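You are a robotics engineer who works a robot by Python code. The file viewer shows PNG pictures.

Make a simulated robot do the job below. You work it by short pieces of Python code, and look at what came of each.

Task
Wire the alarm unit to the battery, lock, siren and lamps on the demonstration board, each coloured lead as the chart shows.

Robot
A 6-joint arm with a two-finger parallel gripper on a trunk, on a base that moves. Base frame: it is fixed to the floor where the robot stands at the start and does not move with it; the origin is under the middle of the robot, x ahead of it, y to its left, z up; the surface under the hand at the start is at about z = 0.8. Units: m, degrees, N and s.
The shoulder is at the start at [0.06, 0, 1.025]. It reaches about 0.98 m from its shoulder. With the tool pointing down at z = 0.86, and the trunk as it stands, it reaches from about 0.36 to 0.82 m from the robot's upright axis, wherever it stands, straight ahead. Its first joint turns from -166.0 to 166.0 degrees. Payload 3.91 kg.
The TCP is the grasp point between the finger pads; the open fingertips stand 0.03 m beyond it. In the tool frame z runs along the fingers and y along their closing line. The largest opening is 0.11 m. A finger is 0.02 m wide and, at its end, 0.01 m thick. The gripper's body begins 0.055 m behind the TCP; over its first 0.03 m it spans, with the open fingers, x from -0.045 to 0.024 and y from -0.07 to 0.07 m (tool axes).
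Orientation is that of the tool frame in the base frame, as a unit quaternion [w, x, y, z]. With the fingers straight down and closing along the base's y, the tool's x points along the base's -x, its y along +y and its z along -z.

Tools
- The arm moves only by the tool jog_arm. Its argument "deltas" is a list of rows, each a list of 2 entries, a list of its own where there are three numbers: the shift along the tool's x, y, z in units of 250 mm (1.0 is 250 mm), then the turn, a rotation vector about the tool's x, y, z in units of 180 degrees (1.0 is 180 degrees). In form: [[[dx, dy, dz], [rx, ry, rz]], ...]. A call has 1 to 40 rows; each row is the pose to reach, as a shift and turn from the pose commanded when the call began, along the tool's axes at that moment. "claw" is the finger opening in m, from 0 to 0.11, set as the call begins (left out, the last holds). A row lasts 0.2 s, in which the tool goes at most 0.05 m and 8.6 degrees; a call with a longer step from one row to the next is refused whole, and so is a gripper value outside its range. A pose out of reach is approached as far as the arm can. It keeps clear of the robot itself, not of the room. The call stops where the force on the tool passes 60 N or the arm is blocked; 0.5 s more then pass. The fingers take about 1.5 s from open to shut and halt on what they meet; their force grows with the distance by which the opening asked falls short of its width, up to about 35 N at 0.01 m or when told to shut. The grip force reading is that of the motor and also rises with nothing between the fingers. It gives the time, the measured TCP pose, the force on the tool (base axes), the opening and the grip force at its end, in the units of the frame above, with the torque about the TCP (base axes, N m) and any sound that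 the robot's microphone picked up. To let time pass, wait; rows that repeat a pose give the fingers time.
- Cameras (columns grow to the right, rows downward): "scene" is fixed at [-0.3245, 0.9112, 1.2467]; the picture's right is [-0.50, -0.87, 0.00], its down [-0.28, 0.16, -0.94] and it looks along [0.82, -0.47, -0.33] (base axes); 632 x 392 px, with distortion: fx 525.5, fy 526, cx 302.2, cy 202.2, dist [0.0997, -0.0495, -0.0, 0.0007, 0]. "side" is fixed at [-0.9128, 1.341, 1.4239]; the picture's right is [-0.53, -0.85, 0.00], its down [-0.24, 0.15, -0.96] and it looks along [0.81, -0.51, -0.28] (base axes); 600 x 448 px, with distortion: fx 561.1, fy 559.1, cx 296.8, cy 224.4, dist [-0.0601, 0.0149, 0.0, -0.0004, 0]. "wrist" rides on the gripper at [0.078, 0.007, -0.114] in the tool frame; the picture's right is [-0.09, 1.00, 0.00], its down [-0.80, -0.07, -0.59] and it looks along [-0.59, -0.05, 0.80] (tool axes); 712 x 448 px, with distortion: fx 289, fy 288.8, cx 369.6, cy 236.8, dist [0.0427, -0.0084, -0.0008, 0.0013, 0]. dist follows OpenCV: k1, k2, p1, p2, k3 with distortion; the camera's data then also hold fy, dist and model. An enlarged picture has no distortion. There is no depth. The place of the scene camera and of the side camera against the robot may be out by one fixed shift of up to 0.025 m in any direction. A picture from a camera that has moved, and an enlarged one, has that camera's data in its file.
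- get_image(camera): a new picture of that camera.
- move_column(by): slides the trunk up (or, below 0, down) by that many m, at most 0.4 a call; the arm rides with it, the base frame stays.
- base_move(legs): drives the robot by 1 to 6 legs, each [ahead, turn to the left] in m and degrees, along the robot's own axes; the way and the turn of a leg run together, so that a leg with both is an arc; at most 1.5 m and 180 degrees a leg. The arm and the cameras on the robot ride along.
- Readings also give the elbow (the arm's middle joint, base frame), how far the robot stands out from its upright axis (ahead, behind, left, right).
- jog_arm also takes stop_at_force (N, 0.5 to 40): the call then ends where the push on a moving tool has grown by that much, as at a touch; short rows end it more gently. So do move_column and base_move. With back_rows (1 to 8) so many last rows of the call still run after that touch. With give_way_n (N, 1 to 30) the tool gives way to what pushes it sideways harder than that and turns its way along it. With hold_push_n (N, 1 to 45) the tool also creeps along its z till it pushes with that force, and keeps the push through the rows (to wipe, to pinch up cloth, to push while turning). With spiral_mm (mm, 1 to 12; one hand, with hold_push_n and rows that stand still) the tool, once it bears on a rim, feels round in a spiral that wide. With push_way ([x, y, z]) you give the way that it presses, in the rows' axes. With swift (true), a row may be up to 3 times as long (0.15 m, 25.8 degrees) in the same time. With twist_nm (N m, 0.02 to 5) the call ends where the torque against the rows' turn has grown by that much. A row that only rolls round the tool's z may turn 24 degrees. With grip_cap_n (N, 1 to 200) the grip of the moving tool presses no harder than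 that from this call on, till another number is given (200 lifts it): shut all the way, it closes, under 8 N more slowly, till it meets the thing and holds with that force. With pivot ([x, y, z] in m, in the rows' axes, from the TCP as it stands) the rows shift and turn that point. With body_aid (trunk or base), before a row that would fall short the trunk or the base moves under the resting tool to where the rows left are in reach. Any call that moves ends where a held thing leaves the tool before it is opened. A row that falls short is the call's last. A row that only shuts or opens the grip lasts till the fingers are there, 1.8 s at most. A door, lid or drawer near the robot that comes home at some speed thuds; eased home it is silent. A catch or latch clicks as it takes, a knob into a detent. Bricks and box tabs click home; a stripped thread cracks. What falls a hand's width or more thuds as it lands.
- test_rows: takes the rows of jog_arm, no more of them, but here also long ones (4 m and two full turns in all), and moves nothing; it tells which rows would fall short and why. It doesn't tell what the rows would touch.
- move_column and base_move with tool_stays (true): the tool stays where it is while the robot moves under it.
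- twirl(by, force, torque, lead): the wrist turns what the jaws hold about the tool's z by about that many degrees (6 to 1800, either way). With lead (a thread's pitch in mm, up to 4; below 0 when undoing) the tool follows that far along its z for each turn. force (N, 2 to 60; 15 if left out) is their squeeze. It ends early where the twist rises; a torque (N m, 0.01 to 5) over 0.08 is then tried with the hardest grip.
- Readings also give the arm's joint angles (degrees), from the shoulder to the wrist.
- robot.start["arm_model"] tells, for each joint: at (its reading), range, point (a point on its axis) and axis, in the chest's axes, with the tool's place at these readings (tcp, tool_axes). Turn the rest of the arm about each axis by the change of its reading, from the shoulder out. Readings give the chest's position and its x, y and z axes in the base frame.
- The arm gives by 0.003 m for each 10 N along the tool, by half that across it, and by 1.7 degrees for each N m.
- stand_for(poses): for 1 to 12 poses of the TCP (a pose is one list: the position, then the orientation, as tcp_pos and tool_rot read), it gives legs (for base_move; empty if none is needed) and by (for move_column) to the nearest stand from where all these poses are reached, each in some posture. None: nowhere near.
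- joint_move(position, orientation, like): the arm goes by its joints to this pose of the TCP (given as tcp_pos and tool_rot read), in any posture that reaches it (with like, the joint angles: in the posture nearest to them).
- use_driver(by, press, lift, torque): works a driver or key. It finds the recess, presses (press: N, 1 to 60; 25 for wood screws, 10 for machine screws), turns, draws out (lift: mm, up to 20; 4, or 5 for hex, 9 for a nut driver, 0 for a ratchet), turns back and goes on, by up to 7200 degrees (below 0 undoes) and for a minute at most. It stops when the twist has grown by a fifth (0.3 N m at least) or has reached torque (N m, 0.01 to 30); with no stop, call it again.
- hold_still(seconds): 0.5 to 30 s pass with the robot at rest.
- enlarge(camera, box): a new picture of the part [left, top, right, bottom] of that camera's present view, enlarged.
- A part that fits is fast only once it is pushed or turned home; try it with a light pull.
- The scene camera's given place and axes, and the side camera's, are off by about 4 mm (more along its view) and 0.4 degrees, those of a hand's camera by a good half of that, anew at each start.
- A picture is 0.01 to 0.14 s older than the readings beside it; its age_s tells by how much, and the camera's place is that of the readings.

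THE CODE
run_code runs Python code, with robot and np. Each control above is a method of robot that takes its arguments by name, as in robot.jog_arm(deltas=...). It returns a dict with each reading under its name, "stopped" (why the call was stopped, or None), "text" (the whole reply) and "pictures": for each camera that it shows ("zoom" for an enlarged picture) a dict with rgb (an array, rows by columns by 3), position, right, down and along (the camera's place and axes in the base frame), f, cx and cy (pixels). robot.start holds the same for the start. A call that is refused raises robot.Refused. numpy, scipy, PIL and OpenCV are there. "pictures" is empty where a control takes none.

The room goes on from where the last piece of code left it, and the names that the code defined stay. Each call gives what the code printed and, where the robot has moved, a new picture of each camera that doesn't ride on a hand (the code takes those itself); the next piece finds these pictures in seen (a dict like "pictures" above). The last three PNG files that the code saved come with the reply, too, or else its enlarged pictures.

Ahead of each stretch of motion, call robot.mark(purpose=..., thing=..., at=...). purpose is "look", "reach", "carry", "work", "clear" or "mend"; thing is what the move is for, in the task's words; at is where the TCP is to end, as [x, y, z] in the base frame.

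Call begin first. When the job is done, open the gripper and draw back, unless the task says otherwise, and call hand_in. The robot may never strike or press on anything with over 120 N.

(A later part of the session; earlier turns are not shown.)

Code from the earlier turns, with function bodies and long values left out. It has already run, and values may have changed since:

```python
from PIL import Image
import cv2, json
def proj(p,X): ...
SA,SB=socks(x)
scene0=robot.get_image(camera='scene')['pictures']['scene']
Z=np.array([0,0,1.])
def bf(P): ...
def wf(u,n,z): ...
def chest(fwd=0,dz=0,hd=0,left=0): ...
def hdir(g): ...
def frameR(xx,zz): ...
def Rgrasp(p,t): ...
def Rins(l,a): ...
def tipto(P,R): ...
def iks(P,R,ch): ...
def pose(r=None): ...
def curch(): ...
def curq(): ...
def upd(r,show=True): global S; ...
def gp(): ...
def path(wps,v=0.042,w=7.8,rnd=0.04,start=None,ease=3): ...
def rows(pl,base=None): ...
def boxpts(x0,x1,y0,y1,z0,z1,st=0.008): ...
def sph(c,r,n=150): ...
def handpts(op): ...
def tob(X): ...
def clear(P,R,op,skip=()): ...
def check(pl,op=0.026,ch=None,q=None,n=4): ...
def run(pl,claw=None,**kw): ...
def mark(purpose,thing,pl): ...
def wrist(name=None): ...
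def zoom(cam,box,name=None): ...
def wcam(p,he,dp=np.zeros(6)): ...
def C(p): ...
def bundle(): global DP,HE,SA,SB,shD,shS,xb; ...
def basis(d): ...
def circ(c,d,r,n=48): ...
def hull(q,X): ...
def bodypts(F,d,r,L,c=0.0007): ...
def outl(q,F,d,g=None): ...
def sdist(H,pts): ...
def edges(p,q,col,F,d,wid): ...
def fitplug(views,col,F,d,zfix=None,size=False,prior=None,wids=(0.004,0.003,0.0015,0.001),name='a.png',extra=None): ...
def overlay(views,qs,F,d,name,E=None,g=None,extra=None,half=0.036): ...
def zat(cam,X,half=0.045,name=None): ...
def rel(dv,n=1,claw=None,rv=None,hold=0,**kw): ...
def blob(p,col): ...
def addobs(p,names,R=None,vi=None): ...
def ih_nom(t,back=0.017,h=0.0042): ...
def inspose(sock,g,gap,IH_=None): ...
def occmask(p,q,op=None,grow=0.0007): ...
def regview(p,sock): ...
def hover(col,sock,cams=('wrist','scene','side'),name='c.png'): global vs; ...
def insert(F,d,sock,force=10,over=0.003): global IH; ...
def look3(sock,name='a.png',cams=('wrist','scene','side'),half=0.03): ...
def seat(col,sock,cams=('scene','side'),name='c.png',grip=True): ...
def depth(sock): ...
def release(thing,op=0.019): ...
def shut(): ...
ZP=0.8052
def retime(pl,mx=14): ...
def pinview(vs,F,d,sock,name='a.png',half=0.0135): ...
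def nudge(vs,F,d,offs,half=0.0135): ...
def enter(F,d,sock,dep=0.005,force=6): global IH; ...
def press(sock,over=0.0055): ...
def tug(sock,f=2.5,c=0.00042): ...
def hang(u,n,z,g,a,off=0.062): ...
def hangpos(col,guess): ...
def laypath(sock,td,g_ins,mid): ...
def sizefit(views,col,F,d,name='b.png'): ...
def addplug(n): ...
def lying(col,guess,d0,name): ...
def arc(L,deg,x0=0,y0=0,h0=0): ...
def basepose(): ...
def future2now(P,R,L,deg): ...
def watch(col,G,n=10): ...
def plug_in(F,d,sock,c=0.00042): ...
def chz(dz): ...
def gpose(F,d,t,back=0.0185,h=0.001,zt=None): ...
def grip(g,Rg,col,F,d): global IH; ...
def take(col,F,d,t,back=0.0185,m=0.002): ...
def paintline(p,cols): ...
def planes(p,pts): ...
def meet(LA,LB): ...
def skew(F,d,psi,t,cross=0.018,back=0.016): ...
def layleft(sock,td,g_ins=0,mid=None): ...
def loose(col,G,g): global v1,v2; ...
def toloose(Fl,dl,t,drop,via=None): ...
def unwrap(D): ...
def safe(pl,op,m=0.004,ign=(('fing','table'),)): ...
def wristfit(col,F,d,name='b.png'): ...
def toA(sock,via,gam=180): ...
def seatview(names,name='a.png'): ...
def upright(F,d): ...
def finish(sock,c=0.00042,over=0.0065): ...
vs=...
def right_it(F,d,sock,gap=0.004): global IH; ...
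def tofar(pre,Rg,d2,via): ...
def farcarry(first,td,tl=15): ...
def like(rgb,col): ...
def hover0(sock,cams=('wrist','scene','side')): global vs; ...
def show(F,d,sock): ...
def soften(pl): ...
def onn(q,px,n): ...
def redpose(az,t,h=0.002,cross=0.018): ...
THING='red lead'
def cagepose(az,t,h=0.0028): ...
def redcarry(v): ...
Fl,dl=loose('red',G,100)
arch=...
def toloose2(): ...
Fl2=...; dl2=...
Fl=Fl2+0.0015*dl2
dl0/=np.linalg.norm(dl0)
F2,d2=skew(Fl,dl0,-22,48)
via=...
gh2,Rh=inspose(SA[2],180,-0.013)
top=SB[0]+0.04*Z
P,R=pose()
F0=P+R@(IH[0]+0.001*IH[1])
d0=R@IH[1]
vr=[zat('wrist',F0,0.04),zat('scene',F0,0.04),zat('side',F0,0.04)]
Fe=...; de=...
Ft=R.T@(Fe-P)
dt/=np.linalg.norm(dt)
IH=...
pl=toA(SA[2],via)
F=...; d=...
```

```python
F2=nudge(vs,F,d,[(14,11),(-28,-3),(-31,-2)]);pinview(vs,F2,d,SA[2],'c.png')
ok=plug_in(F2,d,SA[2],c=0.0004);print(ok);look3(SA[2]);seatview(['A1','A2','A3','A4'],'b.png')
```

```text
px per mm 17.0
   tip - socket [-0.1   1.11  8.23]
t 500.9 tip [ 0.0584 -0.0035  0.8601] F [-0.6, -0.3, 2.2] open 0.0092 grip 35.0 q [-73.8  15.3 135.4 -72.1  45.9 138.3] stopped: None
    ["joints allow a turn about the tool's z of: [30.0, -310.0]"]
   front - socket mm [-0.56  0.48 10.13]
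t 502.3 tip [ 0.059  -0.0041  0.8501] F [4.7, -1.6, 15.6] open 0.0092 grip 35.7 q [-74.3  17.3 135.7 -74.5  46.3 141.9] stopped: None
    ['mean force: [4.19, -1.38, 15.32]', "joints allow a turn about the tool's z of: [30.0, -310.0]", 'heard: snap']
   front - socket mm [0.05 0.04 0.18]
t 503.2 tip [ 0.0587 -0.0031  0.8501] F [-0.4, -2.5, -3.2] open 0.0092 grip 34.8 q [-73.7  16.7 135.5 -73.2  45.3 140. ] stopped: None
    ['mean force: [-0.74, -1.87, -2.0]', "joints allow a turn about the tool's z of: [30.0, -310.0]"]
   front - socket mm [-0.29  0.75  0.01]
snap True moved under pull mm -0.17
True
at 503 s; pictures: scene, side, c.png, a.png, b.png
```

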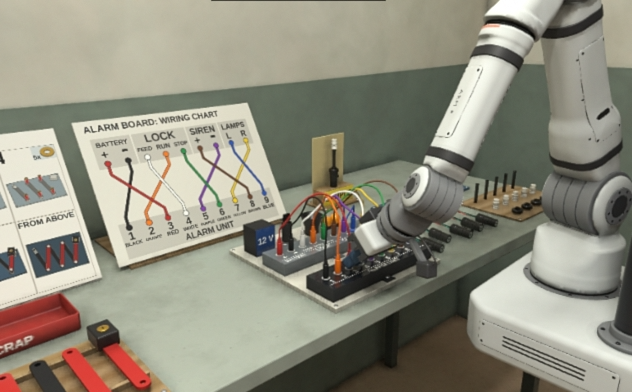

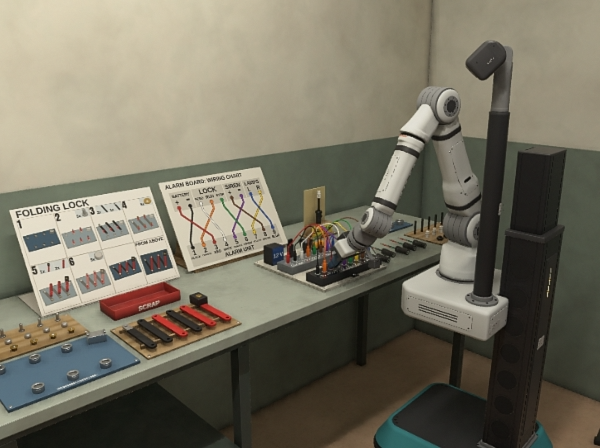

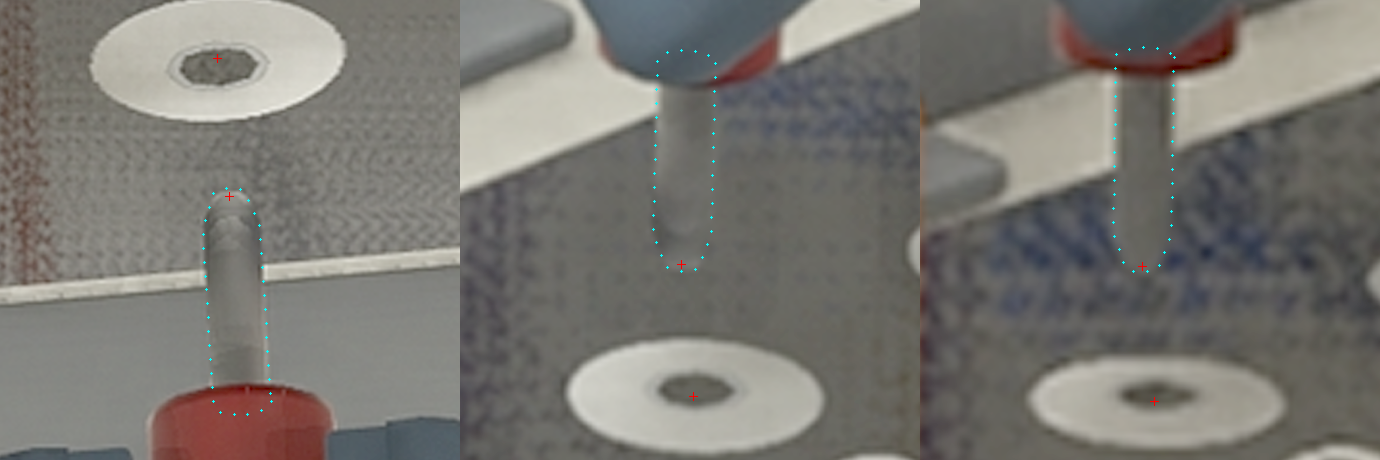

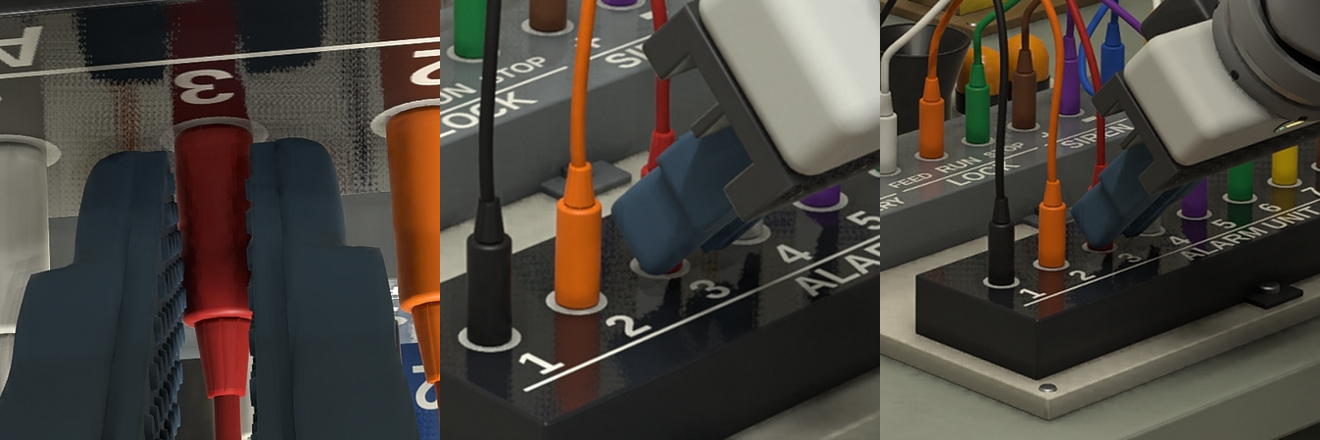

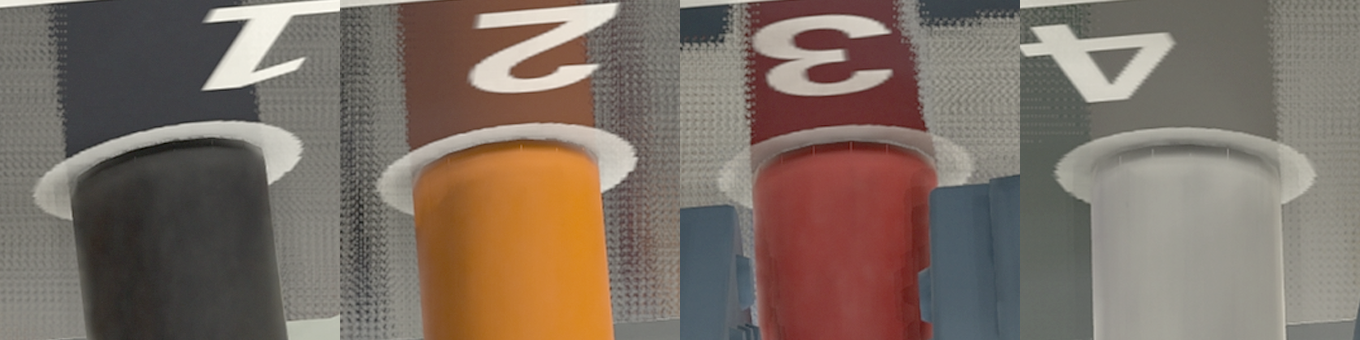

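```python
release(THING,0.017);addplug('A3')
g0,R0=gp();b=bf(g0)
pl=retime(path([(g0-0.04*R0[:,2],R0),(wf(b[0],-0.055,0.97),Rins(hdir(180),32)),(wf(b[0]-0.02,-0.05,1.08),Rins(hdir(180),15))],rnd=0.04,v=0.035))
if safe(pl,0.018,m=0.001):
    mark('clear',THING,pl)
    r=run(pl[:5])
    if not r['stopped']: r=run(soften(pl[5:])+[pl[-1]]*2,claw=0.08)
zat('scene',wf(0.115,0.065,0.88),0.105,'a.png');zat('side',wf(0.115,0.065,0.88),0.105,'b.png')
w=robot.get_image(camera='wrist')['pictures']['wrist'];Image.fromarray(w['rgb']).resize((1424,896),Image.BICUBIC).save('c.png')
```

```text
t 504.0 tip [ 0.059  -0.0031  0.8512] F [-0.3, 1.0, -0.1] open 0.017 grip 0.0 q [-73.7  16.5 135.7 -73.5  45.2 140.1] stopped: None
    ['mean force: [-0.23, -1.03, -1.01]', "joints allow a turn about the tool's z of: [30.0, -310.0]"]
10 rows; ik err 0.0000 qmin [-77.  -3. 106. -74.  45.  74.] qmax [-66.  16. 136. -15.  72. 140.] maxstep [ 3.  5.  6.  9.  5. 11.] margin 11
   clear [(('fing', 'A3'), 0.003), (('fing', 'A4'), 0.004), (('fing', 'A2'), 0.0055), (('fing', 'blkA'), 0.0135), (('fing', 'A5'), 0.0317), (('fing', 'A1'), 0.033)]
t 505.5 tip [ 0.0568 -0.0535  0.9603] F [0.5, -0.5, 0.8] open 0.017 grip 0.0 q [-76.1   0.4 127.9 -42.2  53.7 106.4] stopped: None
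    ["joints allow a turn about the tool's z of: [60.0, -280.0]"]
   off aim mm [-2.1  1.4 -0.8] deg 0.25
t 507.1 tip [ 0.0382 -0.0475  1.0806] F [-0.4, 0.4, 0.1] open 0.0795 grip 0.0 q [-66.2  -2.  105.8 -15.1  71.9  74.5] stopped: None
    ['mean force: [-0.11, -0.03, 0.45]', "joints allow a turn about the tool's z of: [90.0, -240.0]"]
   off aim mm [2.2 1.4 0.6] deg 0.28
at 507 s; pictures: scene, side, a.png, b.png, c.png
```

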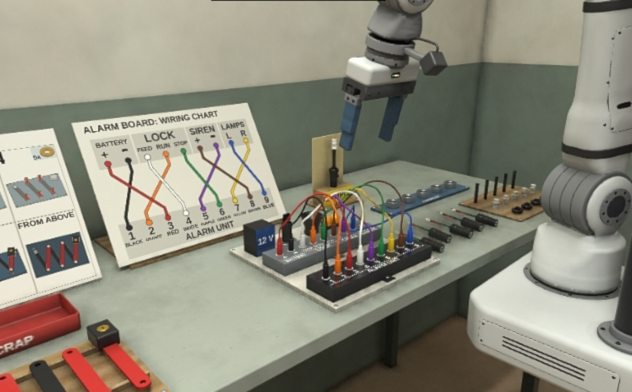

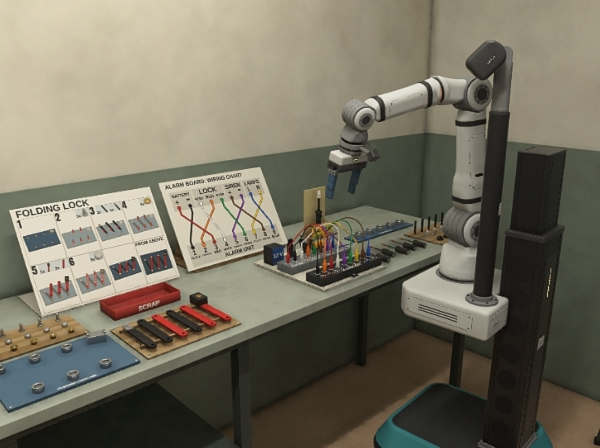

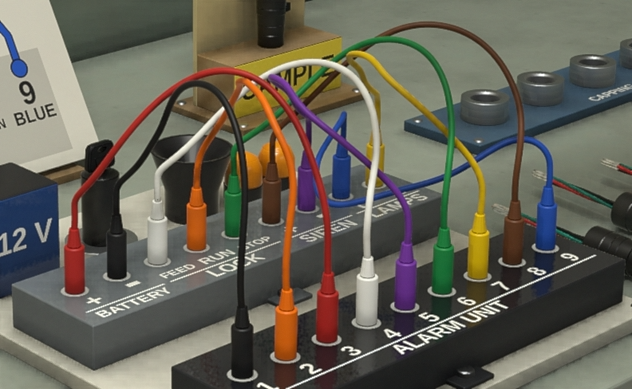

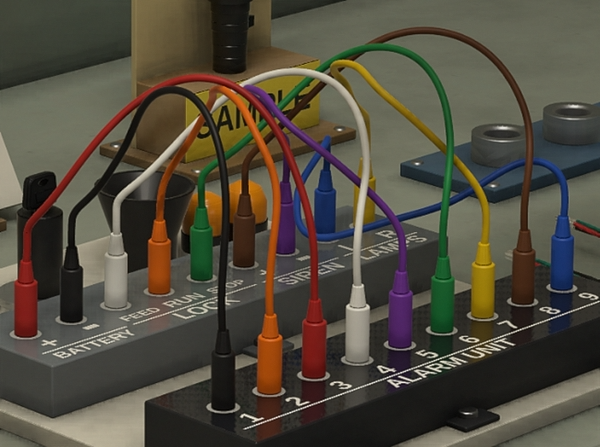

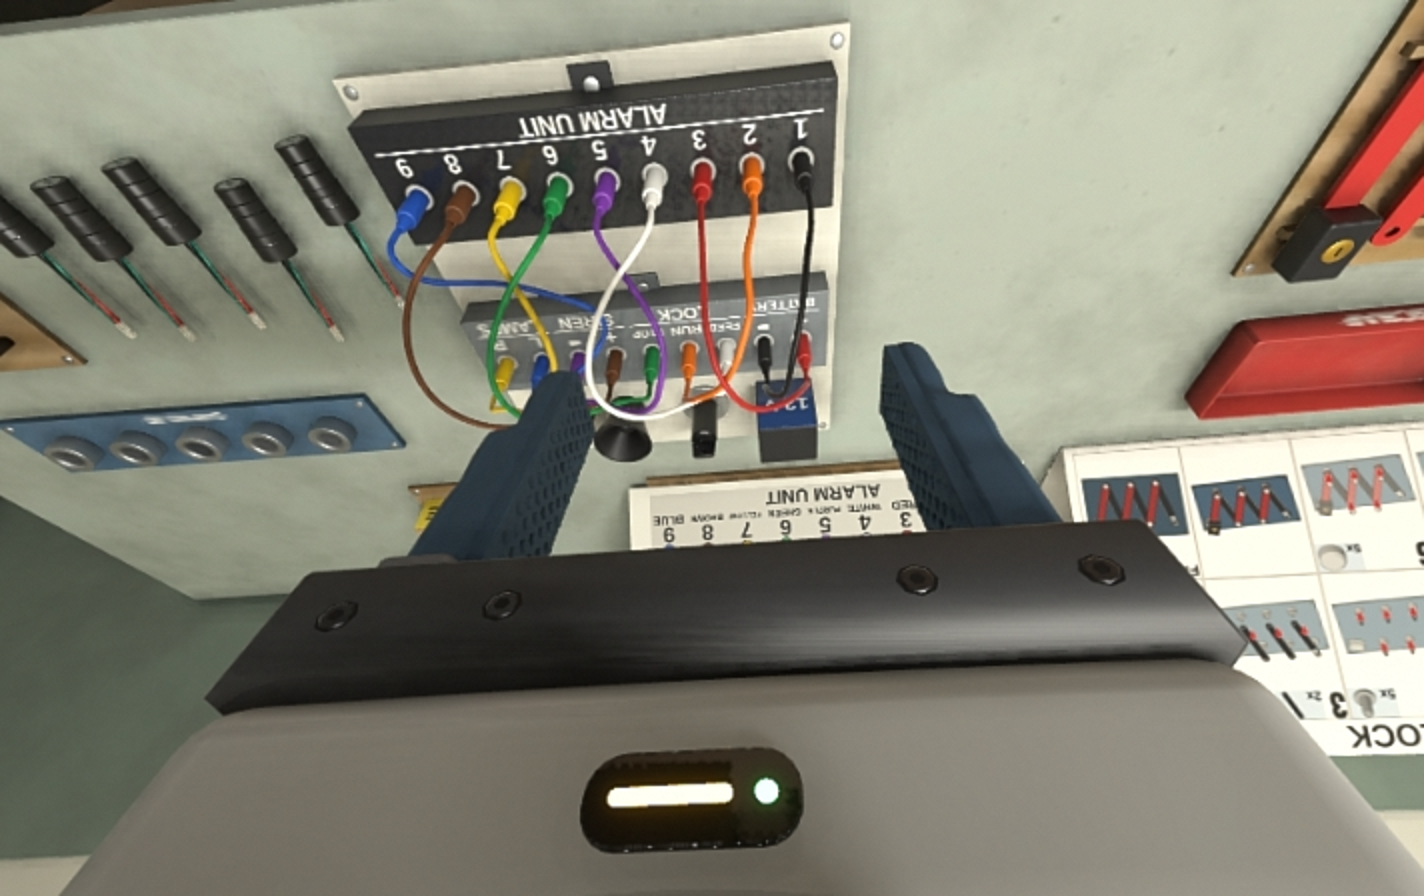

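```python
colB=['red','black','white','orange','green','brown','purple','blue','yellow'];colA=['black','orange','red','white','purple','green','yellow','brown','blue']
rowsim=[]
for SS,cam in ((SB,'scene'),(SB,'side'),(SA,'scene')):
    ims=[]
    for X in SS:
        p=zat(cam,X+0.015*Z,0.03);q=C(p);c=proj(q,X+0.012*Z)[0];sc=q['f']/((X-q['position'])@q['along']);k=7500/sc
        M=np.array([[k,0,78-k*c[0]],[0,k,150-k*c[1]]]);im=cv2.warpAffine(p['rgb'],M,(156,300),flags=cv2.INTER_CUBIC);im=(255*(im/255.)**0.7).astype(np.uint8)
        H=outl(q,X,-Z)[0]*k+M[:,2];Hc=np.vstack([H,H[:1]]);s=np.r_[0,np.cumsum(np.linalg.norm(np.diff(Hc,axis=0),axis=1))]
        for t_ in np.arange(0,s[-1],9): cv2.circle(im,(int(np.interp(t_,s,Hc[:,0])),int(np.interp(t_,s,Hc[:,1]))),0,(0,255,255),-1)
        ims.append(im)
    rowsim.append(np.hstack(ims))
Image.fromarray(np.vstack(rowsim)).save('a.png')
ch=zoom('scene',[70,95,290,270],'b.png')
now=robot.get_image(camera='scene')['pictures']['scene']['rgb']
Image.fromarray(np.vstack([scene0['rgb'][130:392],now[130:392]])).resize((1264,1048),Image.BICUBIC).save('c.png')
```

```text
at 507 s; pictures: a.png, b.png, c.png
```

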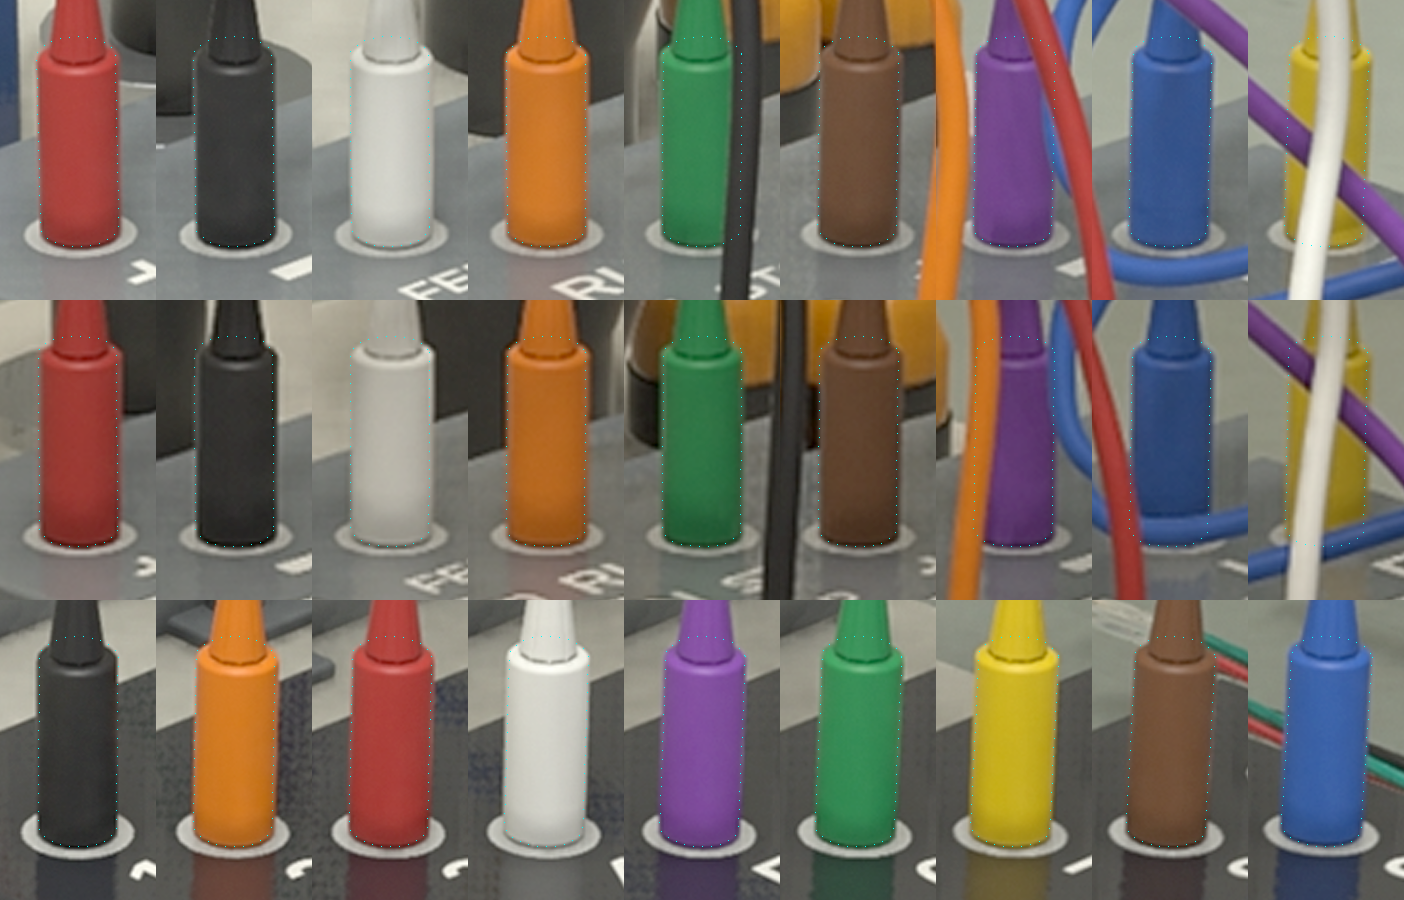

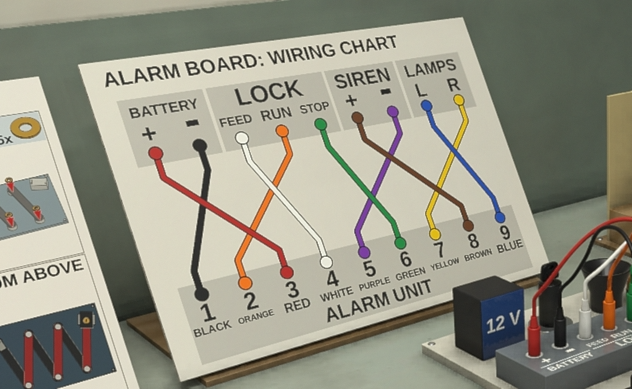

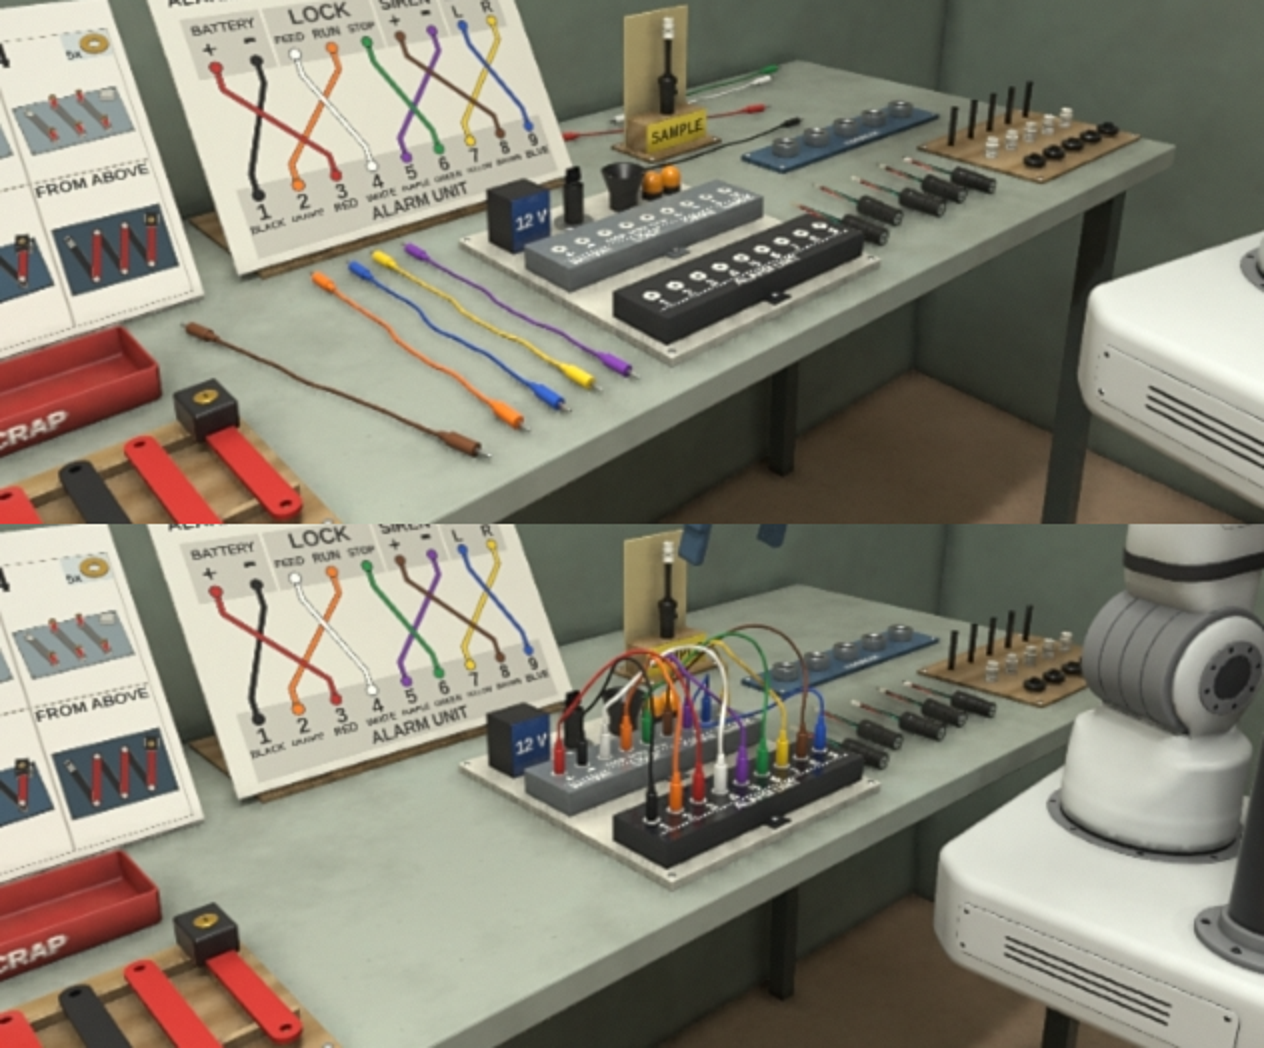

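Request:
hand_in()

```text
Handed in.
```

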